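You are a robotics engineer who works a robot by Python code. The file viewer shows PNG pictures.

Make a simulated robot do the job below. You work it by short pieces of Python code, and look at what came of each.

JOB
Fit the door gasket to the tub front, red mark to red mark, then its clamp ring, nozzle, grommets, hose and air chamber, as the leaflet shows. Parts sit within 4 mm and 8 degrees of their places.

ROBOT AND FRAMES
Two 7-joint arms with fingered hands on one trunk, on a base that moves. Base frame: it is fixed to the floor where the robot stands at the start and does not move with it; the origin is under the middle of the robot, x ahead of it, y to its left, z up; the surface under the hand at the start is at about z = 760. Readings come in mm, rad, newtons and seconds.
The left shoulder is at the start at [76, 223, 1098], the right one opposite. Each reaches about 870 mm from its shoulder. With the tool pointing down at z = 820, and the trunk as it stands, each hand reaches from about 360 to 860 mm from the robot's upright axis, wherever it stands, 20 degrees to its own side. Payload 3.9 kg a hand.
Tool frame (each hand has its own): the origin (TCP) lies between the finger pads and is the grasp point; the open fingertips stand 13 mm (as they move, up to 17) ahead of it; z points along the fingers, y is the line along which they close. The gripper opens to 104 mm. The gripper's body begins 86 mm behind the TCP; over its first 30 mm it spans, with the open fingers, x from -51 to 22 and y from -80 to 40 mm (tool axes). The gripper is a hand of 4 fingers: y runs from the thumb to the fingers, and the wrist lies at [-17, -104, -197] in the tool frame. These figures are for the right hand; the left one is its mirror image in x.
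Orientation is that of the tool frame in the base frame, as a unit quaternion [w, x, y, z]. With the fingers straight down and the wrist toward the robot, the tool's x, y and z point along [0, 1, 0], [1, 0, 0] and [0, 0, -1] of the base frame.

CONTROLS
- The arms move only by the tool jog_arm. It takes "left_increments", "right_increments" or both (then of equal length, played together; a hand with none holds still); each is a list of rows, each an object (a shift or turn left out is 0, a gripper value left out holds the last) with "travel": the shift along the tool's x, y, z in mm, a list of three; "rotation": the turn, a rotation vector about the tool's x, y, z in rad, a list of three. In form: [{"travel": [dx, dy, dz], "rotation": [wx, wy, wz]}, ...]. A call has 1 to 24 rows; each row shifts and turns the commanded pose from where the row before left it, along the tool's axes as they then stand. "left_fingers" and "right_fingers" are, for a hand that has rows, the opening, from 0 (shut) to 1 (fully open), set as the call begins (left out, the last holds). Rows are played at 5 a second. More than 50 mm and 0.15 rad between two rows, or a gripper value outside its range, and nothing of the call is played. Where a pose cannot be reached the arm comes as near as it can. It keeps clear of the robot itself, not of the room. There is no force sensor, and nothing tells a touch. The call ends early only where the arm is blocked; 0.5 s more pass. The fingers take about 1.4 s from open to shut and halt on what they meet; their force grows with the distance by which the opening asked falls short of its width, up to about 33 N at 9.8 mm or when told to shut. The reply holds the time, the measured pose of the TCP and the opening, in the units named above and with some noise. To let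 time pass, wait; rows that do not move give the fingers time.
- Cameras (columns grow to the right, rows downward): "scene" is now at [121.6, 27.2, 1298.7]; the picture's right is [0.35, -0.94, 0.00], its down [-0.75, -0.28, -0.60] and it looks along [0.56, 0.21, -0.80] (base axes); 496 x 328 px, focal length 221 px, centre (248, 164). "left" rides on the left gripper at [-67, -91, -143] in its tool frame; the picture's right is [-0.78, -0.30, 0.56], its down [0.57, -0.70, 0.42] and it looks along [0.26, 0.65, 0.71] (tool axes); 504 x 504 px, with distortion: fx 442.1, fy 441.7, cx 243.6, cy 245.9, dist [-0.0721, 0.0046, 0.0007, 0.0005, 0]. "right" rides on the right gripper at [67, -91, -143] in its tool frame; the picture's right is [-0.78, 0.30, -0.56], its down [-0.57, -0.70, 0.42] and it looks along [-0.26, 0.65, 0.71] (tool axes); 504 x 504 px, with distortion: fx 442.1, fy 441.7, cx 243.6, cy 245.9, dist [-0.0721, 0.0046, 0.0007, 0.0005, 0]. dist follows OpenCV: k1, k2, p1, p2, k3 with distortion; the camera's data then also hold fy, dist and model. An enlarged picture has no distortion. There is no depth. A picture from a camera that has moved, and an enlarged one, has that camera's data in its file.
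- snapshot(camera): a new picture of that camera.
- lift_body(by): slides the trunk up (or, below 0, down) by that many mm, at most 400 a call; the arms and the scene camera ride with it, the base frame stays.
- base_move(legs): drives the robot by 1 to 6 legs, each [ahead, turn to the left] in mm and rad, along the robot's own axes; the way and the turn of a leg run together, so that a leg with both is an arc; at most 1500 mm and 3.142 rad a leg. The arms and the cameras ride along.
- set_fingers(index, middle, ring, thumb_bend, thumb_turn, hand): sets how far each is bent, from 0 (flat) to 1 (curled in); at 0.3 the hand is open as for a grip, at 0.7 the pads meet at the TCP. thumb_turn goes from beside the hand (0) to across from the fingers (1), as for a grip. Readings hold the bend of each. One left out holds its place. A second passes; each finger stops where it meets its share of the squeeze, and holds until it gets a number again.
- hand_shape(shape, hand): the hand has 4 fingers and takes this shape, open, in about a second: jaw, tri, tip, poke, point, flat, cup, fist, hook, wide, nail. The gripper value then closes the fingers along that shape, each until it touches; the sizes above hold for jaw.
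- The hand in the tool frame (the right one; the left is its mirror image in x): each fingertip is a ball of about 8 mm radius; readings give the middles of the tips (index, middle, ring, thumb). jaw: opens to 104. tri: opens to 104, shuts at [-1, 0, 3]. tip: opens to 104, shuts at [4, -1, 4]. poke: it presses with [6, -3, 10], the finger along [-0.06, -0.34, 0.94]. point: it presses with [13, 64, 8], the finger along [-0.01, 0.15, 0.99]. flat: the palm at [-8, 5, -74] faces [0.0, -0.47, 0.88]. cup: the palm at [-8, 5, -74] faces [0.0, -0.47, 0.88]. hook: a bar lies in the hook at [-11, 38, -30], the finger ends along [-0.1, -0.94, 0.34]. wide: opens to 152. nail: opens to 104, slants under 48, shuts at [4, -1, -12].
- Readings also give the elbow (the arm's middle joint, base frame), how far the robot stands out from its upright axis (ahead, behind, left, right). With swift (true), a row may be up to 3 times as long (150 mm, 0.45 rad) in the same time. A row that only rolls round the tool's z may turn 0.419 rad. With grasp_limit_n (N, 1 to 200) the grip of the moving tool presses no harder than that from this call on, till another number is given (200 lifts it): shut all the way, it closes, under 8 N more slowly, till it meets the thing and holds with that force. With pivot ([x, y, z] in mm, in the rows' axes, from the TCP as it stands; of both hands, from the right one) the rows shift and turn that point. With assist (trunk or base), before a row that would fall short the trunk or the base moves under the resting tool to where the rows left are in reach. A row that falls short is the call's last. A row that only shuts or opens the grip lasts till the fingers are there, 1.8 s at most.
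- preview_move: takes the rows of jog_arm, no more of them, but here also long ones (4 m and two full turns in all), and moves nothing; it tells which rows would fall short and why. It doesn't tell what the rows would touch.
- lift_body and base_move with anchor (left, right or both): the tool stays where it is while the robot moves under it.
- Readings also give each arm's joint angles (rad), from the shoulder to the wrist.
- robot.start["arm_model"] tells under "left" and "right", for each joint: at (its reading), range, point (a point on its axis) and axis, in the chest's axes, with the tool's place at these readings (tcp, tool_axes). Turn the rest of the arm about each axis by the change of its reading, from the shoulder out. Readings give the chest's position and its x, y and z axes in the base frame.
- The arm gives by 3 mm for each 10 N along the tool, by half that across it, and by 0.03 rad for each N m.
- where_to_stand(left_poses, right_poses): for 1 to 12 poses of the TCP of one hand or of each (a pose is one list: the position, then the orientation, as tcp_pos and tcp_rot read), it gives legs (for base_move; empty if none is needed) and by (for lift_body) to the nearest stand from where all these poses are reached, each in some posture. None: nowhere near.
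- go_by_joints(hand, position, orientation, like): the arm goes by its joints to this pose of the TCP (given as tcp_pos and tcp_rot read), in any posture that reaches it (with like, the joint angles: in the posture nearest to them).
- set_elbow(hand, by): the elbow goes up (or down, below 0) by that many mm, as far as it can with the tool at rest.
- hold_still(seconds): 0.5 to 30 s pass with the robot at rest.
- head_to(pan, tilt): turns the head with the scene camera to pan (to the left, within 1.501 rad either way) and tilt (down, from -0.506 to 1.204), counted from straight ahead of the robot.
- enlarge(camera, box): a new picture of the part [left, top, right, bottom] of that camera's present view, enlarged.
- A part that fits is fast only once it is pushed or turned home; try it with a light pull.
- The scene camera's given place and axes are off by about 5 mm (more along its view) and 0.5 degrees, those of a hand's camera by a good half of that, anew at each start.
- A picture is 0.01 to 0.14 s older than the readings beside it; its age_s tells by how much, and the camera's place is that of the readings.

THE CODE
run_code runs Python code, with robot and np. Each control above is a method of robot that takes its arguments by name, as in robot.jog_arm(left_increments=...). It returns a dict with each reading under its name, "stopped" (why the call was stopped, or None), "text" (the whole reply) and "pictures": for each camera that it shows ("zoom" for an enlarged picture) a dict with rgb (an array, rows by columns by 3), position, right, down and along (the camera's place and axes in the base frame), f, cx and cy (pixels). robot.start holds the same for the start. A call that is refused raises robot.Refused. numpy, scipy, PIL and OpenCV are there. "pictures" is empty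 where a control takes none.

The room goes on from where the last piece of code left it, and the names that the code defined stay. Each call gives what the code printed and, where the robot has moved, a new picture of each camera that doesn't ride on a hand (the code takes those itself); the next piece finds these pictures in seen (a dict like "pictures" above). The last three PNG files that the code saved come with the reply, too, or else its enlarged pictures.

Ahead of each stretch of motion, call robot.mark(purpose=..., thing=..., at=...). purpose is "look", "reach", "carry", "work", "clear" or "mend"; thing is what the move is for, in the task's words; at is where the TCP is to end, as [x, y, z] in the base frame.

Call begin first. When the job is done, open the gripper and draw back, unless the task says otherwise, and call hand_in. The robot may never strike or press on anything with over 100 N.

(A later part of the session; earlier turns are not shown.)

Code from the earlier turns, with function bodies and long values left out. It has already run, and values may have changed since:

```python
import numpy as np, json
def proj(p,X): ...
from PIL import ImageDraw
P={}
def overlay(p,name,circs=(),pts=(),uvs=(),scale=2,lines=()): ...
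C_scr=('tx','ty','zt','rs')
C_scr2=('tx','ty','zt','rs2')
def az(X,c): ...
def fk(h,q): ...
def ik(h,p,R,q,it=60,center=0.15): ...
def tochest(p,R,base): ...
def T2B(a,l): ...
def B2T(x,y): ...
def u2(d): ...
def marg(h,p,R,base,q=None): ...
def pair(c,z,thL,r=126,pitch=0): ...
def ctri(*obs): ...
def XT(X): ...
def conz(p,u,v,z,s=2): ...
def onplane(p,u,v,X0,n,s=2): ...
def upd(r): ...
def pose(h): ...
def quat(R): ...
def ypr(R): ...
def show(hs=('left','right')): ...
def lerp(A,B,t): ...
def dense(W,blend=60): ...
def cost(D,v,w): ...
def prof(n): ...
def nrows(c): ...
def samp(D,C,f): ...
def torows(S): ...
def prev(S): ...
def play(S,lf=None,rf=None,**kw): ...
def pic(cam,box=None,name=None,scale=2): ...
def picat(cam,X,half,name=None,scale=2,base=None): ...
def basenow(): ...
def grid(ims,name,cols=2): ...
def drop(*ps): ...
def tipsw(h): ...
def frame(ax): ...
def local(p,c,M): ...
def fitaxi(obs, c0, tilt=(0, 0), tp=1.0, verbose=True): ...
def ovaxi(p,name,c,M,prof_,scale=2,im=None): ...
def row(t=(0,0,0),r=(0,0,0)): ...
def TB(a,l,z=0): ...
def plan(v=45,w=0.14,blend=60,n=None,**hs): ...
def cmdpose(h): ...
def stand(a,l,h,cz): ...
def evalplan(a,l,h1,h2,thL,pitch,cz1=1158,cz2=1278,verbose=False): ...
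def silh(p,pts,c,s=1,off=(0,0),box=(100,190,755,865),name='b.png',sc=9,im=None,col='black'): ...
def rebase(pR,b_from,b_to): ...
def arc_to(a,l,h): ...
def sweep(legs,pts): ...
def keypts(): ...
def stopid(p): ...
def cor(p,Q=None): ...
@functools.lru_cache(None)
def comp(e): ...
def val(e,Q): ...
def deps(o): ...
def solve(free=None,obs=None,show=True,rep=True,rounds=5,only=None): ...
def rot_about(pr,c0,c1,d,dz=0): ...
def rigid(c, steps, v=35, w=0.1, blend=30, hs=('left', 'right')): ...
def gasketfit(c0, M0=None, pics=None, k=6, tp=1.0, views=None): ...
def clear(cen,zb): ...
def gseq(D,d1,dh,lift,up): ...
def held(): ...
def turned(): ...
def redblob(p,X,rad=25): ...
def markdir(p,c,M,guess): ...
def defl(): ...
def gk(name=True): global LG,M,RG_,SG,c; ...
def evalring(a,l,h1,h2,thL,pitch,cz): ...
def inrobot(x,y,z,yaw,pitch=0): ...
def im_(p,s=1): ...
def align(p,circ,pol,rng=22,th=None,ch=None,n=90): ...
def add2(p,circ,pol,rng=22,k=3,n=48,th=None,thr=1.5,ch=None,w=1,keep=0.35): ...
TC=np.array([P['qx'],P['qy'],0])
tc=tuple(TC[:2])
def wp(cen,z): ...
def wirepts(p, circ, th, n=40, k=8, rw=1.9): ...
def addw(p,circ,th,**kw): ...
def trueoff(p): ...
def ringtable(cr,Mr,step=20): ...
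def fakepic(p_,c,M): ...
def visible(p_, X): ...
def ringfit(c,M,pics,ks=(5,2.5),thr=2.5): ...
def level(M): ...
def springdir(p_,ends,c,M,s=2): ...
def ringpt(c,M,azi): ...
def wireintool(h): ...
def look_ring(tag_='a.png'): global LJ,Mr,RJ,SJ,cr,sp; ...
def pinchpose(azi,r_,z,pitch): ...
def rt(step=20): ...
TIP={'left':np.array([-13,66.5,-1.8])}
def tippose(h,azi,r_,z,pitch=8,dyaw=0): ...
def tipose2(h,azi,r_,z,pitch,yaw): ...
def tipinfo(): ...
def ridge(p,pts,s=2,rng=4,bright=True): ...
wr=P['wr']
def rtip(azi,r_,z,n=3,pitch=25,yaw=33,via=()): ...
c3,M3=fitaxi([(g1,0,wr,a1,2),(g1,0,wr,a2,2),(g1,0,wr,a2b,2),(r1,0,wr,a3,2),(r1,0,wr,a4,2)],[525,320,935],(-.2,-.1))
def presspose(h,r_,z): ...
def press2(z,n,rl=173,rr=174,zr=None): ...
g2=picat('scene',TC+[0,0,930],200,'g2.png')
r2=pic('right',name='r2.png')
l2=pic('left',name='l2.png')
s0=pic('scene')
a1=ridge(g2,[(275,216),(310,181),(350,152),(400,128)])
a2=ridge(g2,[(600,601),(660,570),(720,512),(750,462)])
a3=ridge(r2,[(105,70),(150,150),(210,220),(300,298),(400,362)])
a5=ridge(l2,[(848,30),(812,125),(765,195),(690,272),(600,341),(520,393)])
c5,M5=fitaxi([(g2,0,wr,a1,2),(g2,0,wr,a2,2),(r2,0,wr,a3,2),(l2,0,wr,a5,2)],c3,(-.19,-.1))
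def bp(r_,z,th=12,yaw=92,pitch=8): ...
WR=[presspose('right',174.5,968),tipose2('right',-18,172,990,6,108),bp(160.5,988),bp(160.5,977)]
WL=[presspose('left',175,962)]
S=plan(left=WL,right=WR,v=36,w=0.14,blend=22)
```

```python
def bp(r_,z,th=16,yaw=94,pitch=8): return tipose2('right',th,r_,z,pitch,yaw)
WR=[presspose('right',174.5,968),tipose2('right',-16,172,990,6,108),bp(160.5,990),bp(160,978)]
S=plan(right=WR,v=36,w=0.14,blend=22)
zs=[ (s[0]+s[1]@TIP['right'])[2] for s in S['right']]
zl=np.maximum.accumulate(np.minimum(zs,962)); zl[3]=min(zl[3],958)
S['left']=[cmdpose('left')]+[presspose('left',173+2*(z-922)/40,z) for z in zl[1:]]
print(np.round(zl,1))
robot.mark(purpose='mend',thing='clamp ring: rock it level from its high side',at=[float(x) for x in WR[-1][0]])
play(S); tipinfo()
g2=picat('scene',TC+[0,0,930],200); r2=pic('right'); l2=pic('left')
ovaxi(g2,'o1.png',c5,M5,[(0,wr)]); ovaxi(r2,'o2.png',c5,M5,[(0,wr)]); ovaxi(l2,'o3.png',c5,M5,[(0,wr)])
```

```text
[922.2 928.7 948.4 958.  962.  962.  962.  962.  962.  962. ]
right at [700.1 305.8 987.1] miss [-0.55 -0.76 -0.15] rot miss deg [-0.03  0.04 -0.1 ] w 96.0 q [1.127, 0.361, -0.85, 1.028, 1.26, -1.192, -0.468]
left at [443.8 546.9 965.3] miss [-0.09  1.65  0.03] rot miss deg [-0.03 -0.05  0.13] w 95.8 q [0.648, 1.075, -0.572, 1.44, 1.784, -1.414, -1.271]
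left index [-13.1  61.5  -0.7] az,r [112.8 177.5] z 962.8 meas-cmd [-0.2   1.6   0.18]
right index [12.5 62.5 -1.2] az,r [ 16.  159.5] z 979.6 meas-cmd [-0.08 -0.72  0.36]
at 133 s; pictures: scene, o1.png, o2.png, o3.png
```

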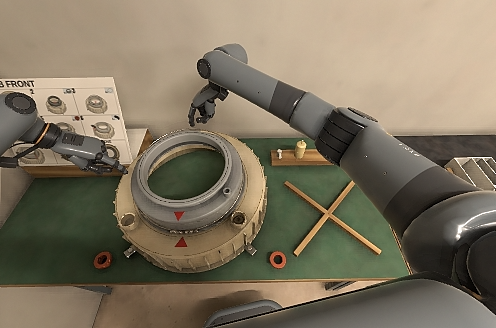

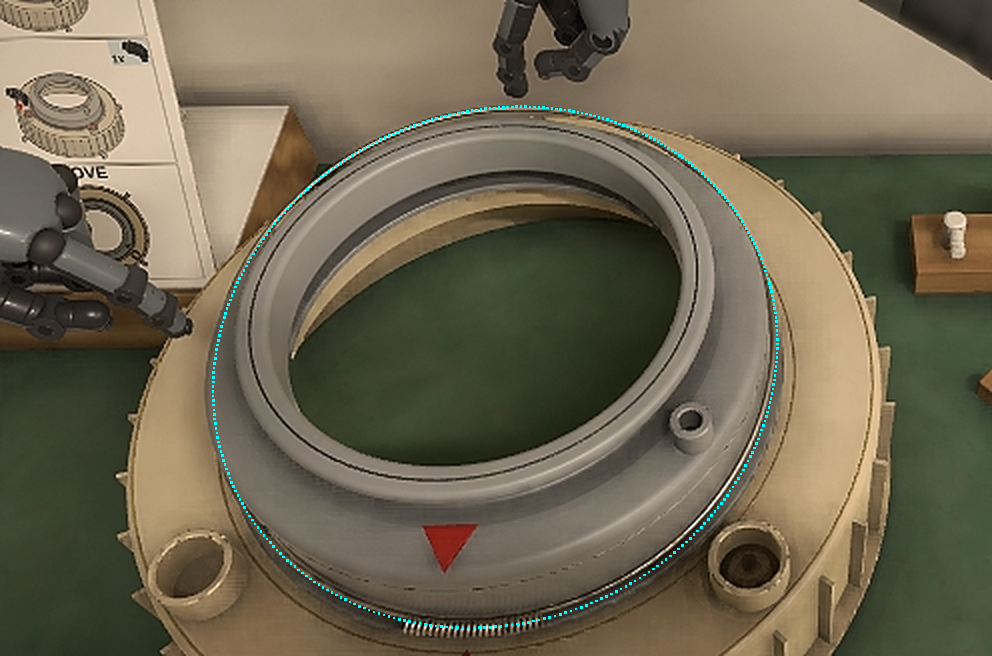

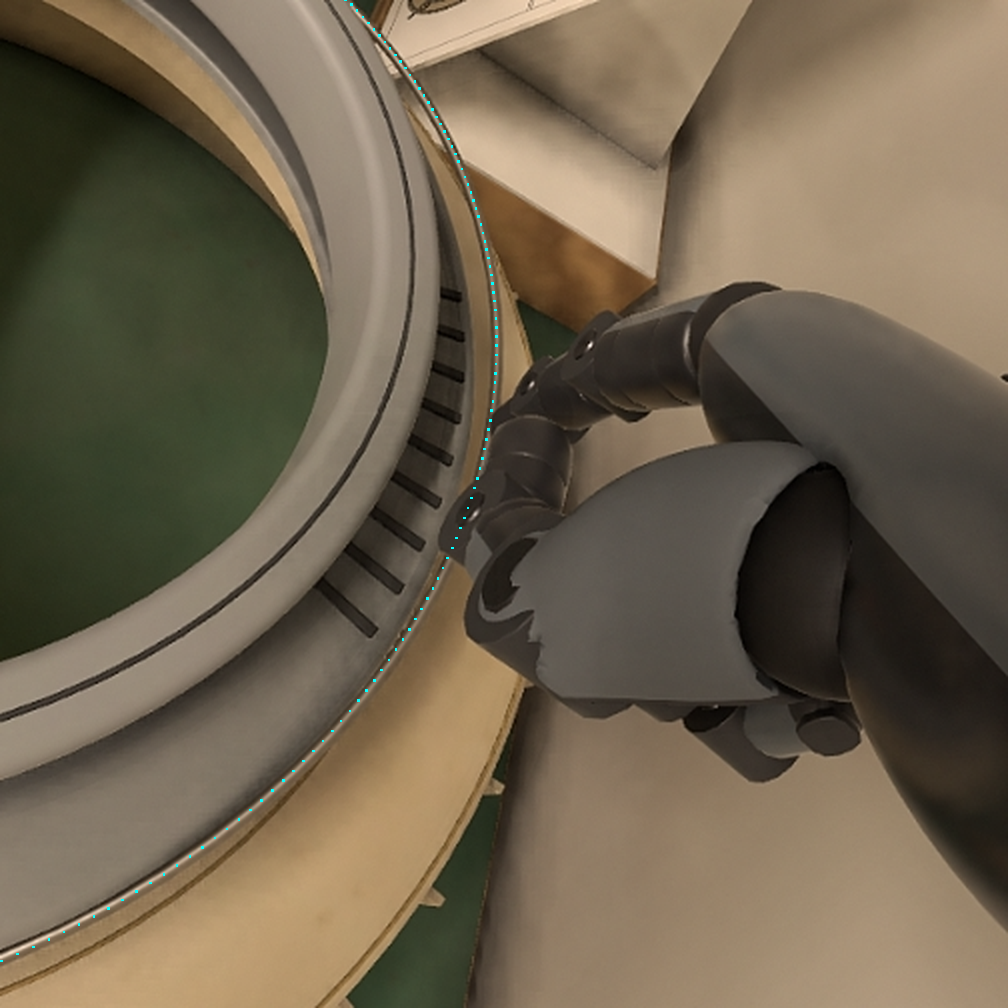

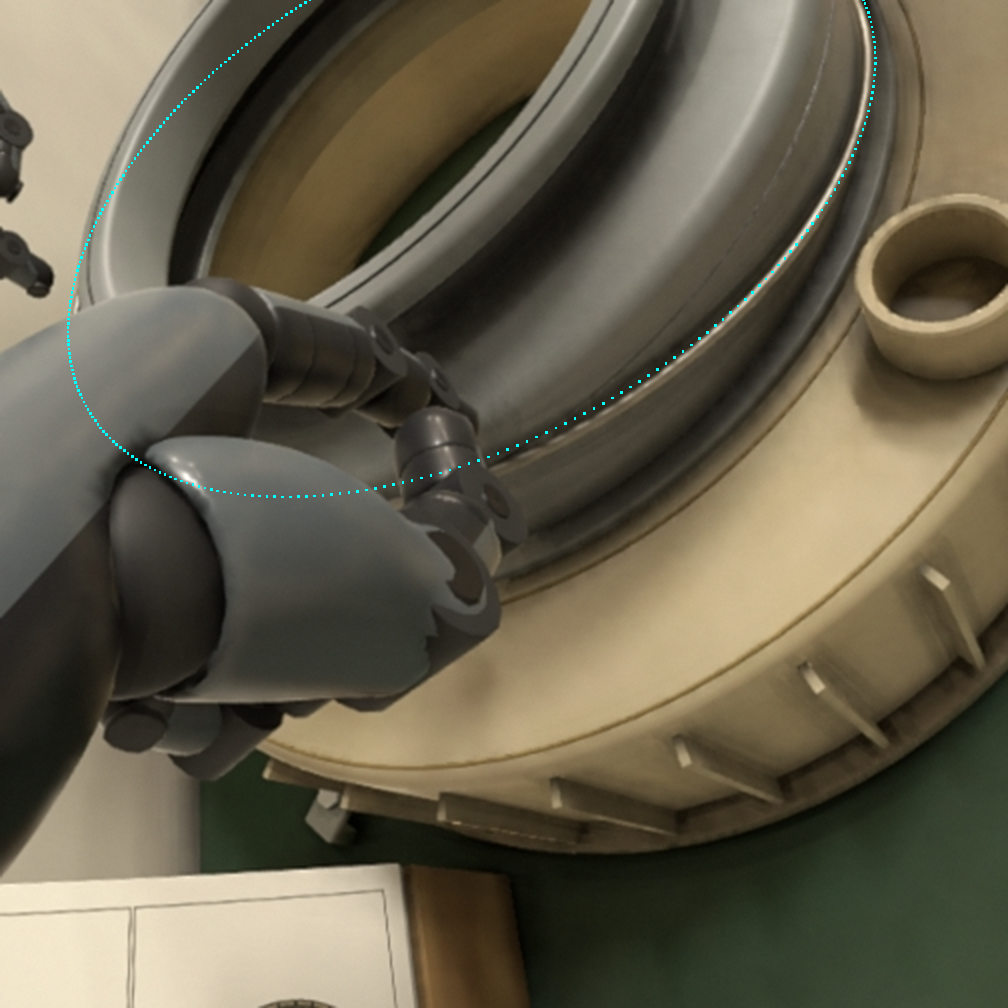

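```python
print({k:round(v,1) for k,v in P.items()})
for k in ['C_scr','C_scr2','Q_top','W_c']:
    try: print(k,globals()[k])
    except Exception as e: print(k,e)
zz=picat('right',ringpt(c5,M5,16)[0],50,base=r2)
im=overlay(zz,None,circs=[C_scr,C_scr2,(TC[0],TC[1],930,165.4)],pts=[tipsw('right')[0]])
ovaxi(zz,'o1.png',c5,M5,[(0,wr)],im=im)
zs_=picat('scene',ringpt(c5,M5,16)[0],45)
im=overlay(zs_,None,circs=[C_scr,C_scr2],pts=[tipsw('right')[0]])
ovaxi(zs_,'o2.png',c5,M5,[(0,wr)],im=im)
print(ringpt(c5,M5,16),az(ringpt(c5,M5,16)[0],tc))
```

```text
0.1, 'S4_r0': -0.0, 'S4_t1': 0.2, 'S4_r1': -0.0, 'S4_t2': 0.3, 'S4_r2': 0.0, 'S5_t0': -0.1, 'S5_r0': -0.0, 'S5_t1': -0.2, 'S5_r1': 0.0, 'S5_t2': 0.2, 'S5_r2': -0.0, 'S6_t0': -0.2, 'S6_r0': 0.0, 'S6_t1': -0.2, 'S6_r1': -0.0, 'S6_t2': 0.1, 'S6_r2': -0.0, 'S7_t0': -0.0, 'S7_r0': 0.0, 'S7_t1': 0.1, 'S7_r1': 0.0, 'S7_t2': 0.1, 'S7_r2': -0.0, 'S8_t0': -0.0, 'S8_r0': 0.0, 'S8_t1': 0.3, 'S8_r1': 0.0, 'S8_t2': -0.6, 'S8_r2': 0.0, 'S9_t0': -0.2, 'S9_r0': -0.0, 'S9_t1': 0.3, 'S9_r1': -0.0, 'S9_t2': -0.0, 'S9_r2': 0.0, 'S10_t0': -0.3, 'S10_r0': -0.0, 'S10_t1': 0.0, 'S10_r1': -0.0, 'S10_t2': 0.0, 'S10_r2': 0.0, 'S11_t0': 0.4, 'S11_r0': -0.0, 'S11_t1': 0.2, 'S11_r1': 0.0, 'S11_t2': -0.1, 'S11_r2': -0.0, 'S12_t0': 0.3, 'S12_r0': 0.0, 'S12_t1': -0.0, 'S12_r1': 0.0, 'S12_t2': 0.0, 'S12_r2': 0.0, 'S13_t0': 0.7, 'S13_r0': -0.0, 'S13_t1': 0.0, 'S13_r1': 0.0, 'S13_t2': -0.2, 'S13_r2': 0.0, 'S14_t0': -0.3, 'S14_r0': -0.0, 'S14_t1': 0.5, 'S14_r1': -0.0, 'S14_t2': -0.0, 'S14_r2': 0.0, 'S15_t0': 0.2, 'S15_r0': -0.0, 'S15_t1': 0.3, 'S15_r1': 0.0, 'S15_t2': 0.3, 'S15_r2': 0.0, 'S16_t0': -0.1, 'S16_r0': 0.0, 'S16_t1': -0.5, 'S16_r1': -0.0, 'S16_t2': -0.1, 'S16_r2': -0.0, 'S17_t0': 0.0, 'S17_r0': 0.0, 'S17_t1': 0.0, 'S17_r1': 0.0, 'S17_t2': 0.0, 'S17_r2':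 0.0, 'S18_t0': 0.0, 'S18_r0': 0.0, 'S18_t1': 0.0, 'S18_r1': 0.0, 'S18_t2': 0.0, 'S18_r2': 0.0, 'S19_t0': 0.0, 'S19_r0': 0.0, 'S19_t1': 0.0, 'S19_r1': 0.0, 'S19_t2': 0.0, 'S19_r2': 0.0, 'id_t0': 0.0, 'id_r0': 0.0, 'id_t1': 0.0, 'id_r1': 0.0, 'id_t2': 0.0, 'id_r2': 0.0, 'S20_t0': 0.0, 'S20_r0': 0.0, 'S20_t1': 0.0, 'S20_r1': 0.0, 'S20_t2': 0.0, 'S20_r2': 0.0, 'S21_t0': 0.0, 'S21_r0': 0.0, 'S21_t1': 0.0, 'S21_r1': 0.0, 'S21_t2': 0.0, 'S21_r2': 0.0, 'S22_t0': 0.0, 'S22_r0': 0.0, 'S22_t1': 0.0, 'S22_r1': 0.0, 'S22_t2': 0.0, 'S22_r2': 0.0, 'S23_t0': 0.0, 'S23_r0': 0.0, 'S23_t1': 0.0, 'S23_r1': 0.0, 'S23_t2': 0.0, 'S23_r2': 0.0, 'S24_t0': 0.0, 'S24_r0': 0.0, 'S24_t1': 0.0, 'S24_r1': 0.0, 'S24_t2': 0.0, 'S24_r2': 0.0, 'S25_t0': 0.0, 'S25_r0': 0.0, 'S25_t1': 0.0, 'S25_r1': 0.0, 'S25_t2': 0.0, 'S25_r2': 0.0, 'S26_t0': 0.0, 'S26_r0': 0.0, 'S26_t1': 0.0, 'S26_r1': 0.0, 'S26_t2': 0.0, 'S26_r2': 0.0, 'S27_t0': 0.0, 'S27_r0': 0.0, 'S27_t1': 0.0, 'S27_r1': 0.0, 'S27_t2': 0.0, 'S27_r2': 0.0, 'S28_t0': 0.0, 'S28_r0': 0.0, 'S28_t1': 0.0, 'S28_r1': 0.0, 'S28_t2': 0.0, 'S28_r2': 0.0, 'S29_t0': 0.1, 'S29_r0': -0.0, 'S29_t1': 0.0, 'S29_r1': 0.0, 'S29_t2': -0.1, 'S29_r2': 0.0, 'S30_t0': 0.0, 'S30_r0': -0.0, 'S30_t1': 0.0, 'S30_r1': 0.0, 'S30_t2': 0.0, 'S30_r2': 0.0, 'S31_t0': -0.0, 'S31_r0': 0.0, 'S31_t1': -0.2, 'S31_r1': 0.0, 'S31_t2': -0.2, 'S31_r2': 0.0, 'S32_t0': 0.0, 'S32_r0': 0.0, 'S32_t1': 0.0, 'S32_r1': 0.0, 'S32_t2': 0.0, 'S32_r2': 0.0, 'S33_t0': 0.0, 'S33_r0': 0.0, 'S33_t1': 0.0, 'S33_r1': 0.0, 'S33_t2': 0.0, 'S33_r2': 0.0, 'S34_t0': 0.0, 'S34_r0': 0.0, 'S34_t1': 0.0, 'S34_r1': 0.0, 'S34_t2': 0.0, 'S34_r2': 0.0, 'S35_t0': 0.0, 'S35_r0': 0.0, 'S35_t1': 0.0, 'S35_r1': 0.0, 'S35_t2': 0.0, 'S35_r2': 0.0, 'S36_t0': 0.0, 'S36_r0': 0.0, 'S36_t1': 0.0, 'S36_r1': 0.0, 'S36_t2': 0.0, 'S36_r2':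 0.0, 'S37_t0': 0.0, 'S37_r0': 0.0, 'S37_t1': 0.0, 'S37_r1': 0.0, 'S37_t2': 0.0, 'S37_r2': 0.0, 'S38_t0': 0.0, 'S38_r0': 0.0, 'S38_t1': 0.0, 'S38_r1': 0.0, 'S38_t2': 0.0, 'S38_r2': 0.0, 'S39_t0': 0.0, 'S39_r0': 0.0, 'S39_t1': 0.0, 'S39_r1': 0.0, 'S39_t2': 0.0, 'S39_r2': 0.0, 'S40_t0': 0.0, 'S40_r0': 0.0, 'S40_t1': 0.0, 'S40_r1': 0.0, 'S40_t2': 0.0, 'S40_r2': 0.0, 'S41_t0': 0.0, 'S41_r0': 0.0, 'S41_t1': 0.0, 'S41_r1': 0.0, 'S41_t2': 0.0, 'S41_r2': 0.0, 'S42_t0': -0.0, 'S42_r0': -0.0, 'S42_t1': 0.0, 'S42_r1': -0.0, 'S42_t2': -0.0, 'S42_r2': 0.0, 'S43_t0': -0.2, 'S43_r0': 0.0, 'S43_t1': -0.0, 'S43_r1': -0.0, 'S43_t2': 0.1, 'S43_r2': 0.0, 'S44_t0': 0.0, 'S44_r0': 0.0, 'S44_t1': 0.0, 'S44_r1': 0.0, 'S44_t2': 0.0, 'S44_r2': 0.0, 'S45_t0': -0.1, 'S45_r0': 0.0, 'S45_t1': -0.1, 'S45_r1': 0.0, 'S45_t2': 0.0, 'S45_r2': 0.0, 'S46_t0': 1.3, 'S46_r0': 0.0, 'S46_t1': -0.3, 'S46_r1': 0.0, 'S46_t2': -0.7, 'S46_r2': 0.0, 'S47_t0': 0.3, 'S47_r0': -0.0, 'S47_t1': 0.6, 'S47_r1': 0.0, 'S47_t2': 0.3, 'S47_r2': 0.0, 'bx_': 483.2, 'by_': 178.3, 'bz_': 964.7, 'bri': 7.4, 'qx': 530.2, 'qy': 323.0, 'qz': 976.6, 'prx': 394.9, 'pry': 1.7, 'plx': 251.2, 'ply': 510.6, 'S48_t0': -0.5, 'S48_r0': 0.0, 'S48_t1': -0.9, 'S48_r1': -0.0, 'S48_t2': -0.0, 'S48_r2': -0.0, 'S49_t0': -0.5, 'S49_r0': 0.0, 'S49_t1': 0.0, 'S49_r1': -0.0, 'S49_t2': -0.2, 'S49_r2': -0.0, 'S50_t0': 0.0, 'S50_r0': 0.0, 'S50_t1': 0.0, 'S50_r1': -0.0, 'S50_t2': 0.1, 'S50_r2': 0.0, 'S51_t0': 0.0, 'S51_r0': 0.0, 'S51_t1': 0.0, 'S51_r1': 0.0, 'S51_t2': 0.0, 'S51_r2': 0.0, 'S52_t0': 0.0, 'S52_r0': 0.0, 'S52_t1': 0.0, 'S52_r1': 0.0, 'S52_t2': 0.0, 'S52_r2': 0.0, 'S53_t0': 0.0, 'S53_r0': 0.0, 'S53_t1': 0.0, 'S53_r1': 0.0, 'S53_t2': 0.0, 'S53_r2': 0.0, 'S54_t0': 0.0, 'S54_r0': 0.0, 'S54_t1': 0.0, 'S54_r1': 0.0, 'S54_t2': 0.0, 'S54_r2': 0.0, 'S55_t0':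 0.0, 'S55_r0': 0.0, 'S55_t1': 0.0, 'S55_r1': 0.0, 'S55_t2': 0.0, 'S55_r2': 0.0, 'S56_t0': 0.0, 'S56_r0': 0.0, 'S56_t1': 0.0, 'S56_r1': 0.0, 'S56_t2': 0.0, 'S56_r2': 0.0, 'vx': 530.1, 'vy': 322.9, 'vz': 975.0, 'S57_t0': -0.1, 'S57_r0': -0.0, 'S57_t1': 0.1, 'S57_r1': 0.0, 'S57_t2': -0.3, 'S57_r2': -0.0, 'S58_t0': 0.3, 'S58_r0': 0.0, 'S58_t1': -1.0, 'S58_r1': 0.0, 'S58_t2': 0.4, 'S58_r2': -0.0, 'S59_t0': -0.2, 'S59_r0': 0.0, 'S59_t1': 0.1, 'S59_r1': -0.0, 'S59_t2': -0.2, 'S59_r2': -0.0, 'S60_t0': 0.0, 'S60_r0': 0.0, 'S60_t1': 0.0, 'S60_r1': 0.0, 'S60_t2': 0.0, 'S60_r2': 0.0, 'S61_t0': 0.0, 'S61_r0': 0.0, 'S61_t1': 0.0, 'S61_r1': 0.0, 'S61_t2': 0.0, 'S61_r2': 0.0, 'S62_t0': 0.0, 'S62_r0': 0.0, 'S62_t1': 0.0, 'S62_r1': 0.0, 'S62_t2': 0.0, 'S62_r2': 0.0, 'S63_t0': 0.0, 'S63_r0': 0.0, 'S63_t1': 0.0, 'S63_r1': 0.0, 'S63_t2': 0.0, 'S63_r2': 0.0, 'S64_t0': 0.0, 'S64_r0': 0.0, 'S64_t1': 0.0, 'S64_r1': 0.0, 'S64_t2': 0.0, 'S64_r2': 0.0, 'S65_t0': 0.0, 'S65_r0': 0.0, 'S65_t1': 0.0, 'S65_r1': 0.0, 'S65_t2': 0.0, 'S65_r2': 0.0, 'S66_t0': 0.0, 'S66_r0': 0.0, 'S66_t1': 0.0, 'S66_r1': 0.0, 'S66_t2': 0.0, 'S66_r2': 0.0, 'S67_t0': 0.0, 'S67_r0': 0.0, 'S67_t1': 0.0, 'S67_r1': 0.0, 'S67_t2': 0.0, 'S67_r2': 0.0, 'S68_t0': 0.0, 'S68_r0': 0.0, 'S68_t1': 0.0, 'S68_r1': 0.0, 'S68_t2': 0.0, 'S68_r2': 0.0, 'S69_t0': 0.0, 'S69_r0': 0.0, 'S69_t1': 0.0, 'S69_r1': 0.0, 'S69_t2': 0.0, 'S69_r2': 0.0, 'S70_t0': 0.0, 'S70_r0': 0.0, 'S70_t1': 0.0, 'S70_r1': 0.0, 'S70_t2': 0.0, 'S70_r2': 0.0, 'S71_t0': 0.0, 'S71_r0': 0.0, 'S71_t1': 0.0, 'S71_r1': 0.0, 'S71_t2': 0.0, 'S71_r2': 0.0, 'S72_t0': 0.0, 'S72_r0': 0.0, 'S72_t1': 0.0, 'S72_r1': 0.0, 'S72_t2': 0.0, 'S72_r2': 0.0, 'S73_t0': 0.0, 'S73_r0': 0.0, 'S73_t1': 0.0, 'S73_r1': 0.0, 'S73_t2': 0.0, 'S73_r2': 0.0, 'S74_t0': 0.0, 'S74_r0': 0.0, 'S74_t1': 0.0, 'S74_r1':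 0.0, 'S74_t2': 0.0, 'S74_r2': 0.0, 'S75_t0': 0.0, 'S75_r0': 0.0, 'S75_t1': 0.0, 'S75_r1': 0.0, 'S75_t2': 0.0, 'S75_r2': 0.0, 'S76_t0': 0.0, 'S76_r0': 0.0, 'S76_t1': 0.0, 'S76_r1': 0.0, 'S76_t2': 0.0, 'S76_r2': 0.0, 'S77_t0': 0.0, 'S77_r0': 0.0, 'S77_t1': 0.0, 'S77_r1': 0.0, 'S77_t2': 0.0, 'S77_r2': 0.0, 'S78_t0': 0.0, 'S78_r0': 0.0, 'S78_t1': 0.0, 'S78_r1': 0.0, 'S78_t2': 0.0, 'S78_r2': 0.0, 'S79_t0': 0.0, 'S79_r0': 0.0, 'S79_t1': 0.0, 'S79_r1': 0.0, 'S79_t2': 0.0, 'S79_r2': 0.0, 'S80_t0': 0.0, 'S80_r0': 0.0, 'S80_t1': 0.0, 'S80_r1': 0.0, 'S80_t2': 0.0, 'S80_r2': 0.0, 'S81_t0': 0.0, 'S81_r0': 0.0, 'S81_t1': 0.0, 'S81_r1': 0.0, 'S81_t2': 0.0, 'S81_r2': 0.0, 'S82_t0': 0.0, 'S82_r0': 0.0, 'S82_t1': 0.0, 'S82_r1': 0.0, 'S82_t2': 0.0, 'S82_r2': 0.0, 'S83_t0': 0.0, 'S83_r0': 0.0, 'S83_t1': 0.0, 'S83_r1': 0.0, 'S83_t2': 0.0, 'S83_r2': 0.0, 'S84_t0': 0.0, 'S84_r0': 0.0, 'S84_t1': 0.0, 'S84_r1': 0.0, 'S84_t2': 0.0, 'S84_r2': 0.0, 'S85_t0': 0.0, 'S85_r0': 0.0, 'S85_t1': 0.0, 'S85_r1': 0.0, 'S85_t2': 0.0, 'S85_r2': 0.0, 'S86_t0': 0.0, 'S86_r0': 0.0, 'S86_t1': 0.0, 'S86_r1': 0.0, 'S86_t2': 0.0, 'S86_r2': 0.0}
C_scr ('tx', 'ty', 'zt', 'rs')
C_scr2 ('tx', 'ty', 'zt', 'rs2')
Q_top ('qx', 'qy', 'qz', 'kr')
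W_c ('wx', 'wy', 'wz', 'wr')
(array([681.8 , 366.41, 963.22]), array([-0.3 ,  0.95,  0.05])) (15.984008030347393, 157.81507947843193)
at 133 s; pictures: o1.png, o2.png
```

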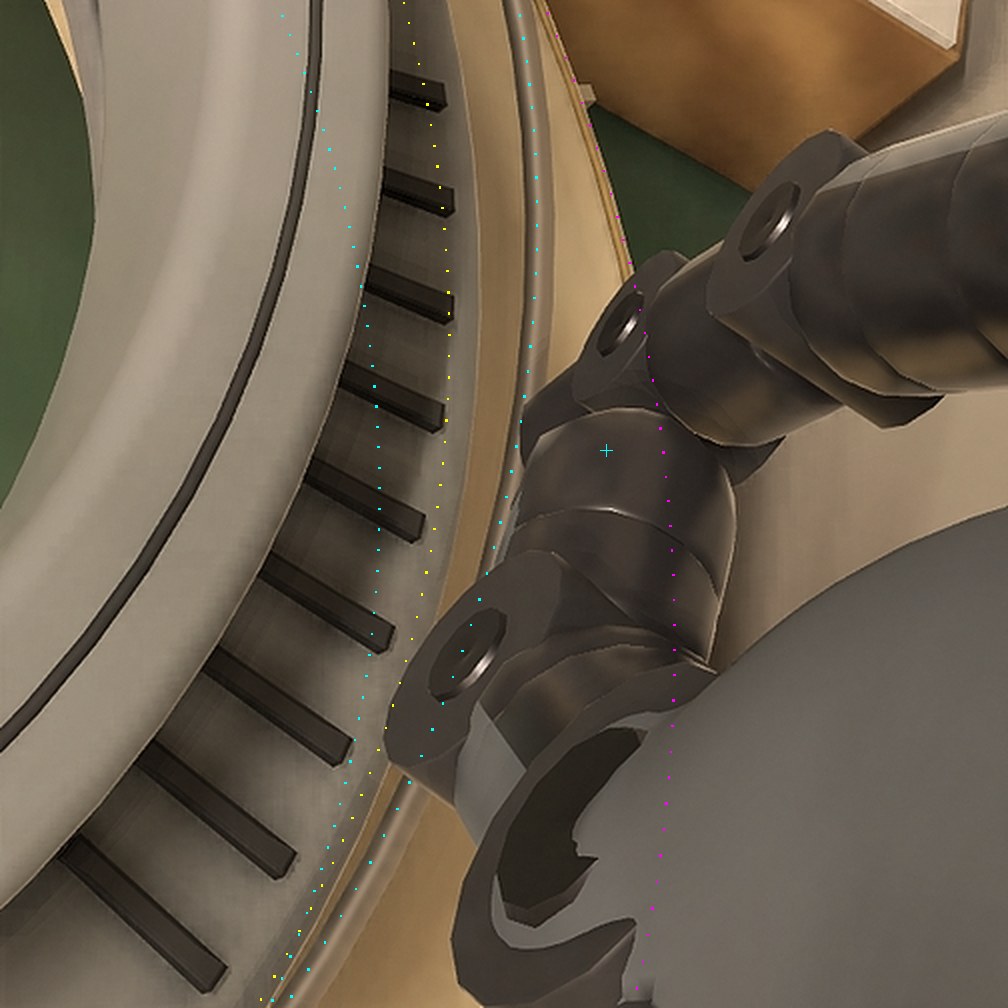

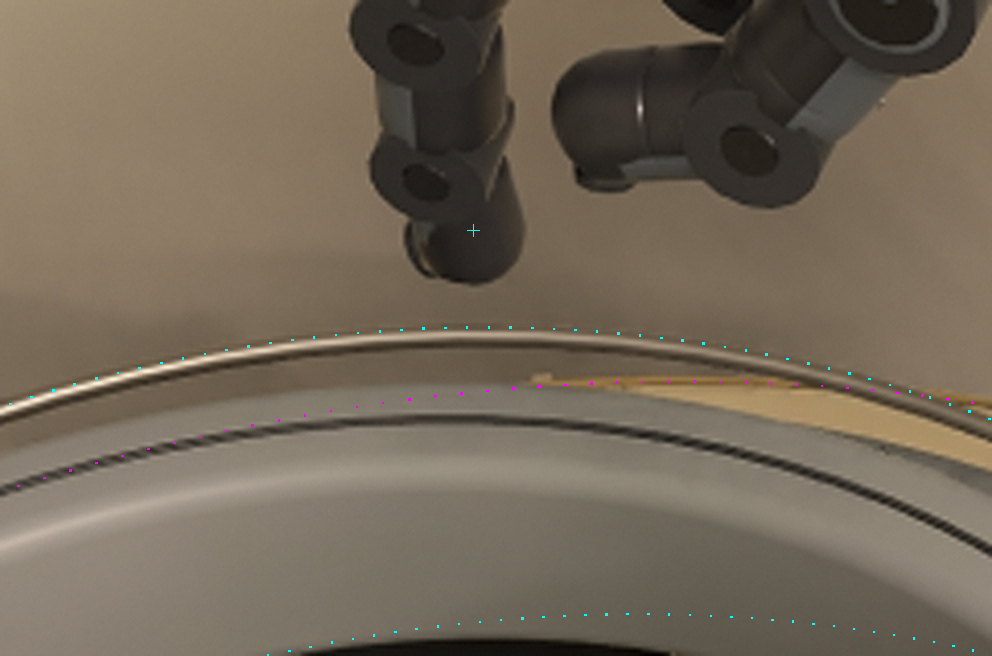

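```python
def bmove(pts,n):
    S=plan(right=[bp(r_,z) for r_,z in pts],n=n,blend=3); play(S); tipinfo()
robot.mark(purpose='work',thing='clamp ring: press its high side over the shoulder',at=[float(x) for x in bp(174,932)[0]])
bmove([(159.3,969),(161.5,955.5)],6)
g2=picat('scene',TC+[0,0,930],200); r2=pic('right'); l2=pic('left')
ovaxi(g2,'o1.png',c5,M5,[(0,wr)]); ovaxi(r2,'o2.png',c5,M5,[(0,wr)]); ovaxi(l2,'o3.png',c5,M5,[(0,wr)])
```

```text
right at [700.8 305.4 963.5] miss [-1.3  -1.57 -1.25] rot miss deg [-0.03  0.04 -0.1 ] w 96.0 q [1.112, 0.333, -0.859, 0.972, 1.255, -1.155, -0.506]
left index [-13.1  61.5  -0.7] az,r [113.4 177. ] z 964.2 meas-cmd [-1.5   0.5   1.58]
right index [12.5 62.5 -1.2] az,r [ 15.8 160. ] z 956.0 meas-cmd [-1.34 -1.74 -1.19]
at 134 s; pictures: scene, o1.png, o2.png, o3.png
```

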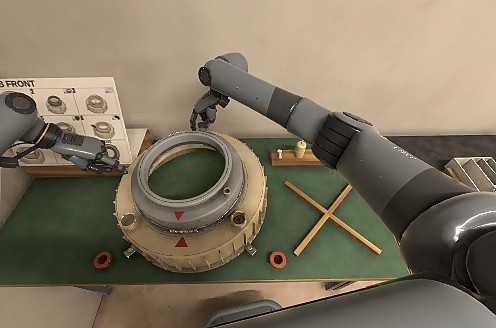

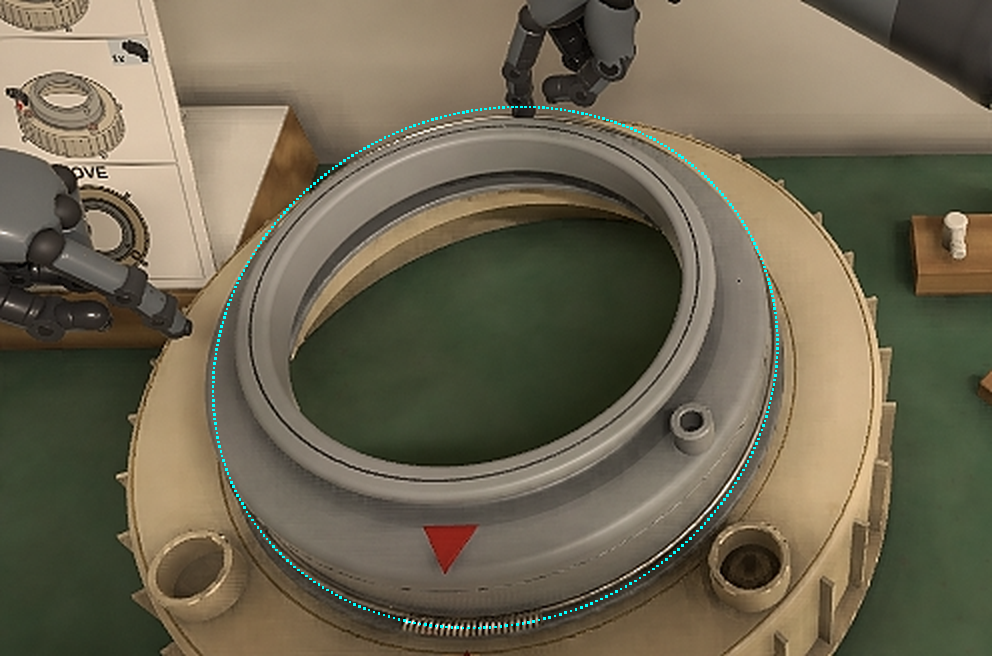

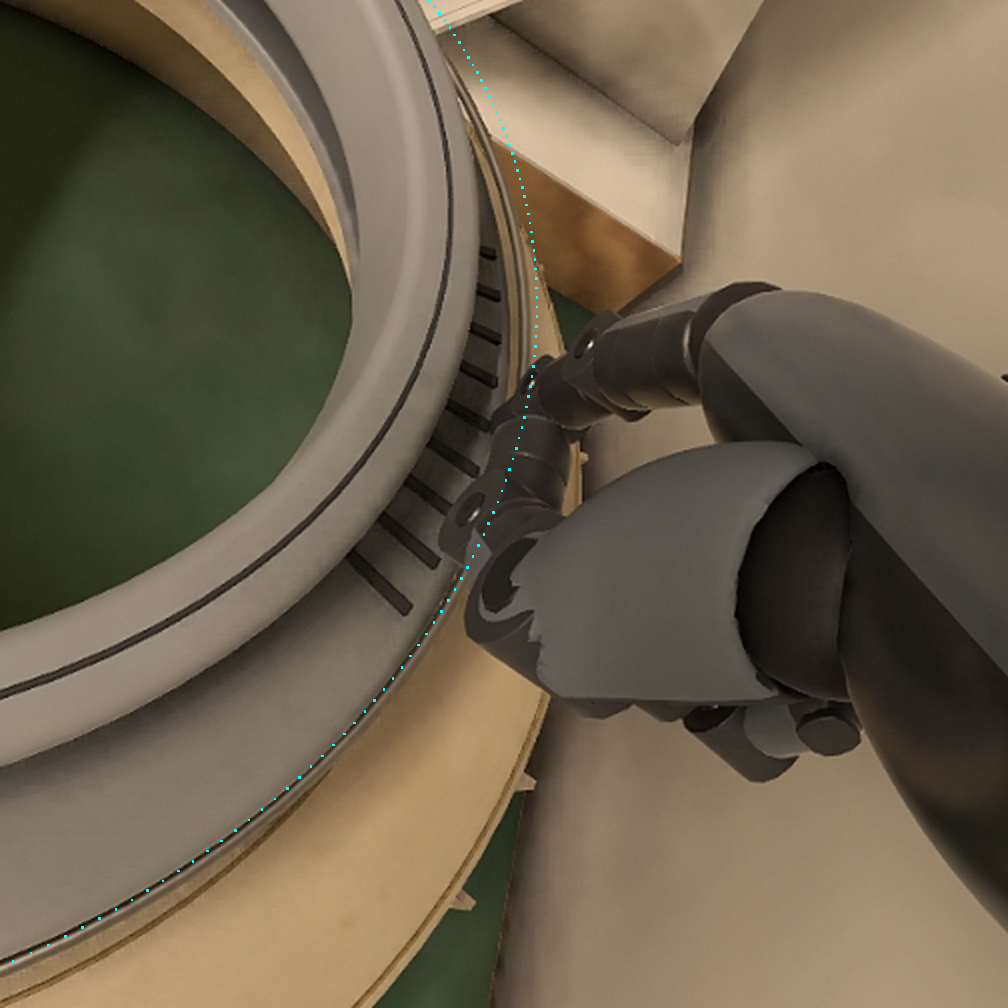

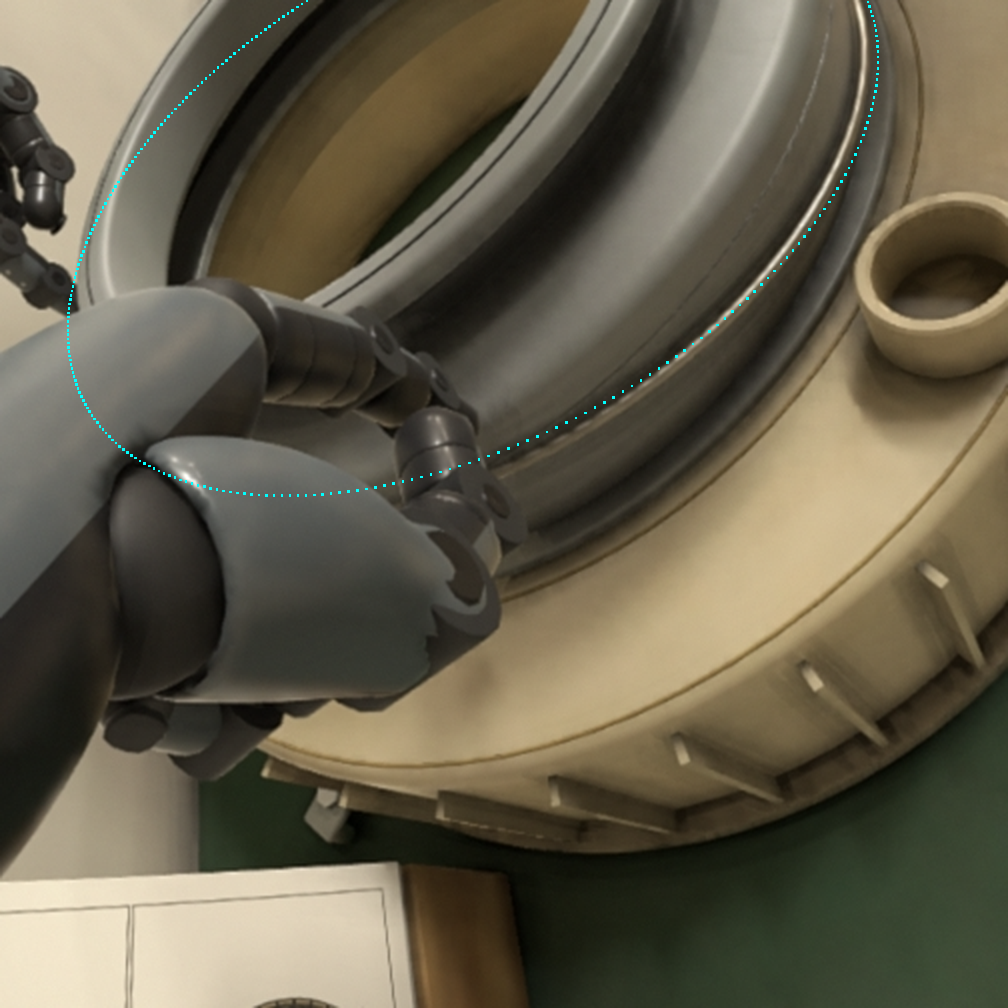

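```python
B=tipsw('right')[0]
zz=picat('right',B,45,base=r2)
def arcs(p_,name,cands,th=(-10,45)):
    im=overlay(p_,None,pts=[B]); d=ImageDraw.Draw(im); q=cor(p_); cols=['cyan','magenta','yellow','lime','red']
    for i,(r_,z) in enumerate(cands):
        for t in np.arange(th[0],th[1],1.5):
            c=np.cos(np.radians(t-22)); c0=np.cos(np.radians(16-22))
            Ra=(z-893)/2; A=Ra**2/337; dd=wr-A-r_
            X=TC+(wr-A*c*c-dd*c)*u2(t)+[0,0,z-Ra*(c0-c)]; w=proj(q,X)[0]*2; d.ellipse([w[0]-1.5,w[1]-1.5,w[0]+1.5,w[1]+1.5],fill=cols[i])
    im.save(name)
cands=[(160,946.2),(163,946.7),(166,948.3)]
arcs(zz,'o1.png',cands)
zs_=picat('scene',B,45); arcs(zs_,'o2.png',cands)
```

```text
at 134 s; pictures: o1.png, o2.png
```

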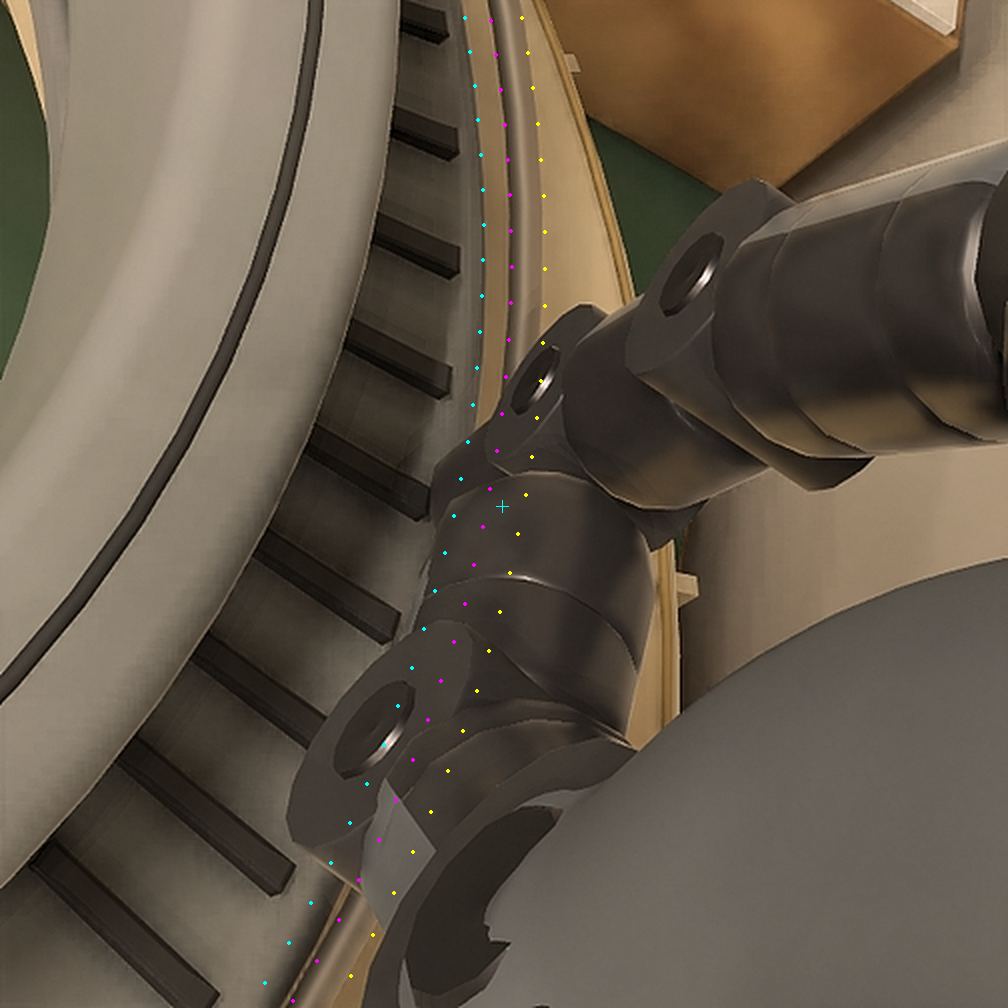

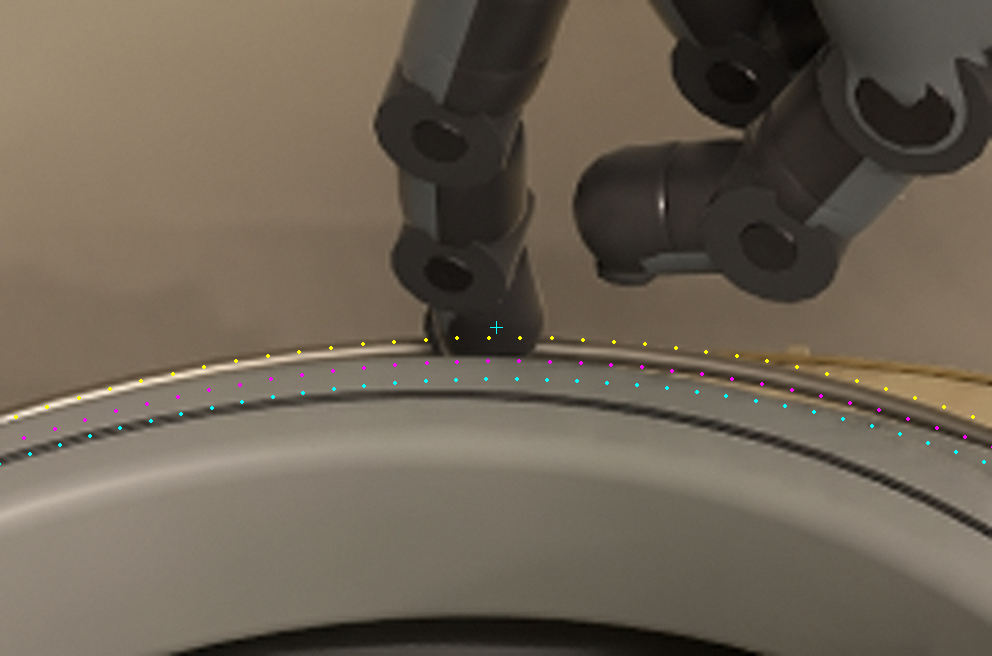

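```python
bmove([(166.3,951),(170.3,945.5),(173.3,939.5),(174.8,931)],7)
g2=picat('scene',TC+[0,0,930],200,'o1.png'); r2=pic('right',name='o2.png'); l2=pic('left',name='o3.png')
```

```text
right at [711.2 310.9 952.6] miss [-3.68  0.26 12.35] rot miss deg [2.47 0.54 0.8 ] w 96.0 q [1.15, 0.264, -0.834, 0.789, 1.312, -1.11, -0.648]
left index [-13.1  61.5  -0.7] az,r [114.2 175.9] z 965.3 meas-cmd [-3.4  -1.6   2.88]
right index [12.8 62.4  0.3] az,r [ 16.6 170.2] z 946.4 meas-cmd [-3.75  0.49 11.79]
at 136 s; pictures: scene, o1.png, o2.png, o3.png
```

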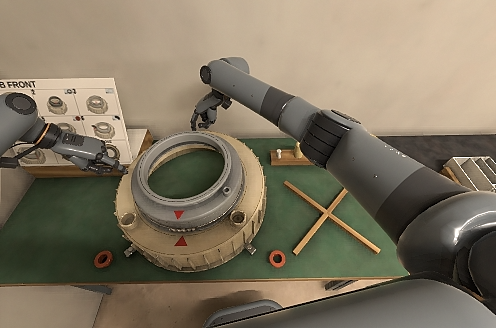

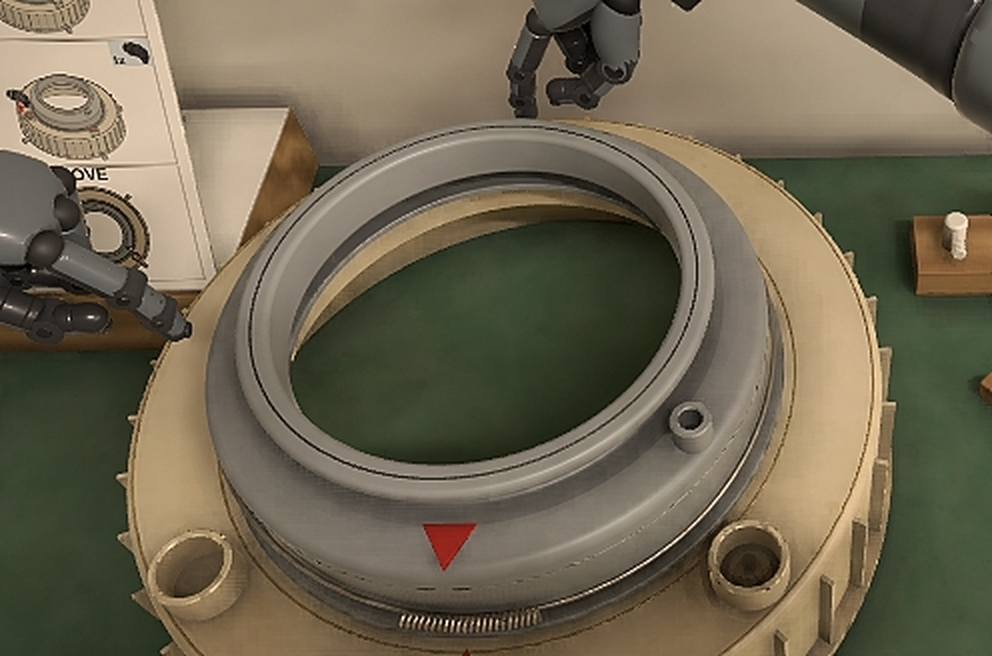

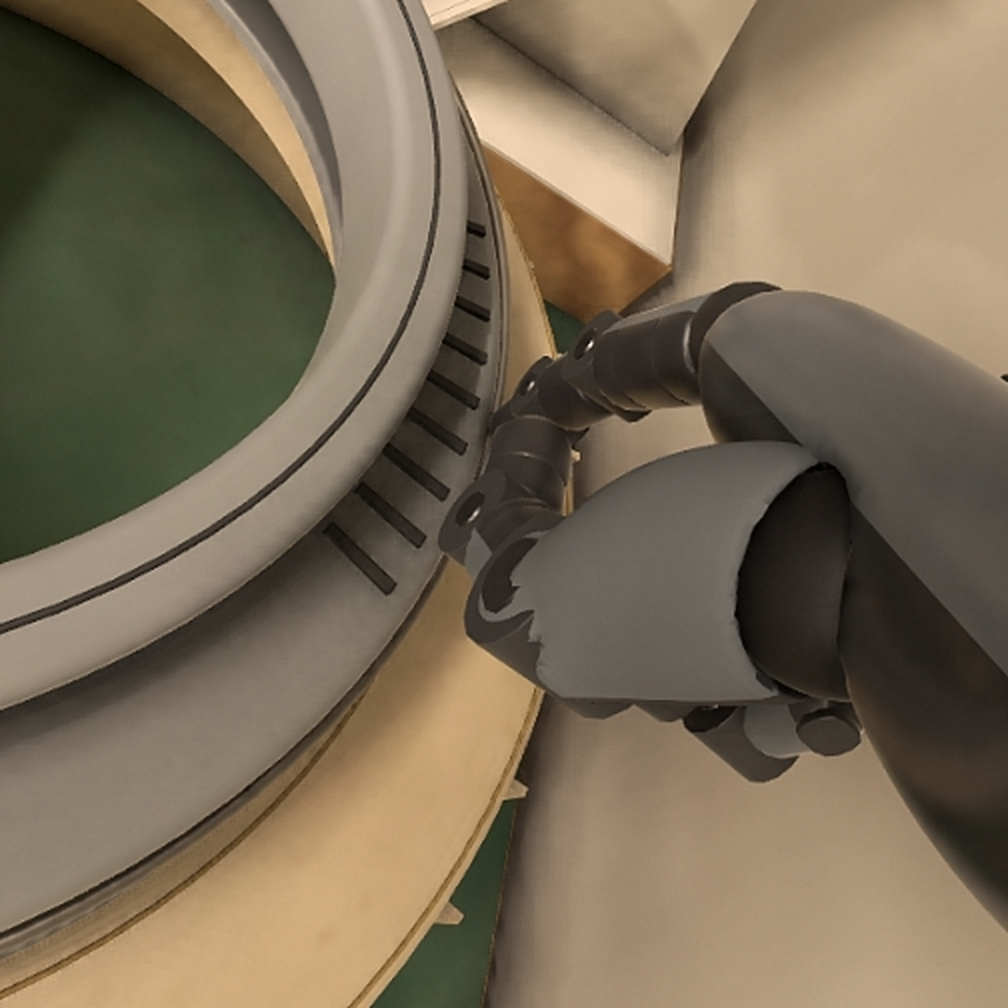

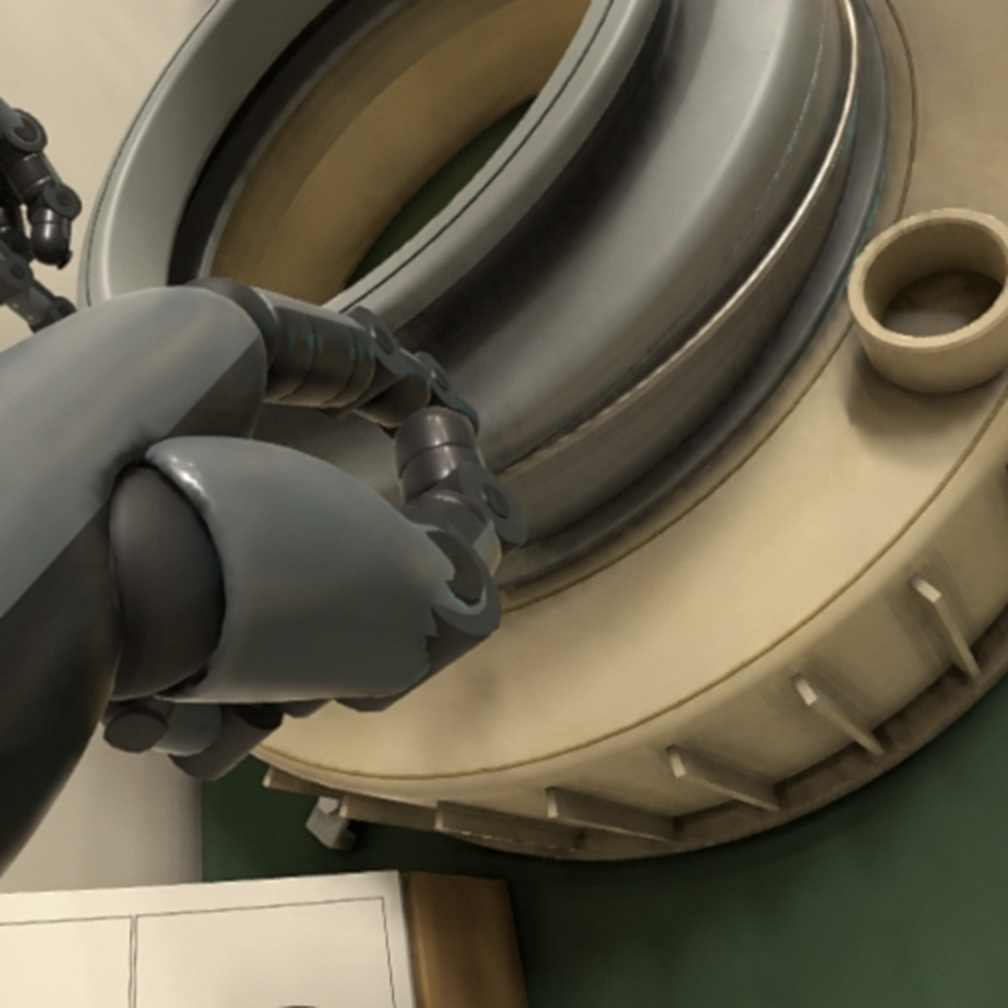

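```python
B=tipsw('right')[0]
zz=picat('right',B,45,base=r2); arcs(zz,'o1.png',[(164,938.5),(167,937),(170,936.5)])
s0=pic('scene'); sp=picat('scene',TC+170*u2(-163)+[0,0,900],60,'o2.png',base=s0)
zl=picat('left',TC+168*u2(150)+[0,0,915],70,'o3.png',base=l2)
print({k:round(P[k],2) for k in P if not k.startswith('S') and '_t' not in k and '_r' not in k})
```

```text
{'tz': 761.14, 'tx': 529.94, 'ty': 323.08, 'zt': 880.54, 'rs': 181.84, 'rs2': 231.79, 'zc': 914.54, 'rc': 148.87, 'slx': 352.3, 'sly': 430.98, 'srx': 441.05, 'sry': 134.81, 'zs': 903.41, 'rsi': 17.98, 'rso': 22.19, 'g1x': 585.46, 'g1y': 350.44, 'g2x': 491.87, 'g2y': 338.48, 'zg': 785.36, 'rgi': 13.44, 'rgo': 24.0, 'rb': 250.0, 'h1x': 806.54, 'h1y': 113.11, 'h1z': 790.03, 'h2x': 750.34, 'h2y': 96.11, 'h3x': 827.5, 'h3y': -161.57, 'kx': 323.16, 'ky': 733.46, 'kz': 856.56, 'kr': 126.52, 'kfr': 176.01, 'ksz': 806.2, 'ksr': 166.43, 'kiz': 823.39, 'kir': 115.85, 'wx': 588.01, 'wy': -134.64, 'wz': 783.56, 'wr': 168.52, 'g3x': 506.49, 'g3y': 365.8, 'bx_': 483.17, 'by_': 178.31, 'bz_': 964.66, 'bri': 7.42, 'qx': 530.19, 'qy': 323.01, 'qz': 976.58, 'prx': 394.94, 'pry': 1.65, 'plx': 251.16, 'ply': 510.65, 'vx': 530.09, 'vy': 322.95, 'vz': 975.0}
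at 136 s; pictures: o1.png, o2.png, o3.png
```

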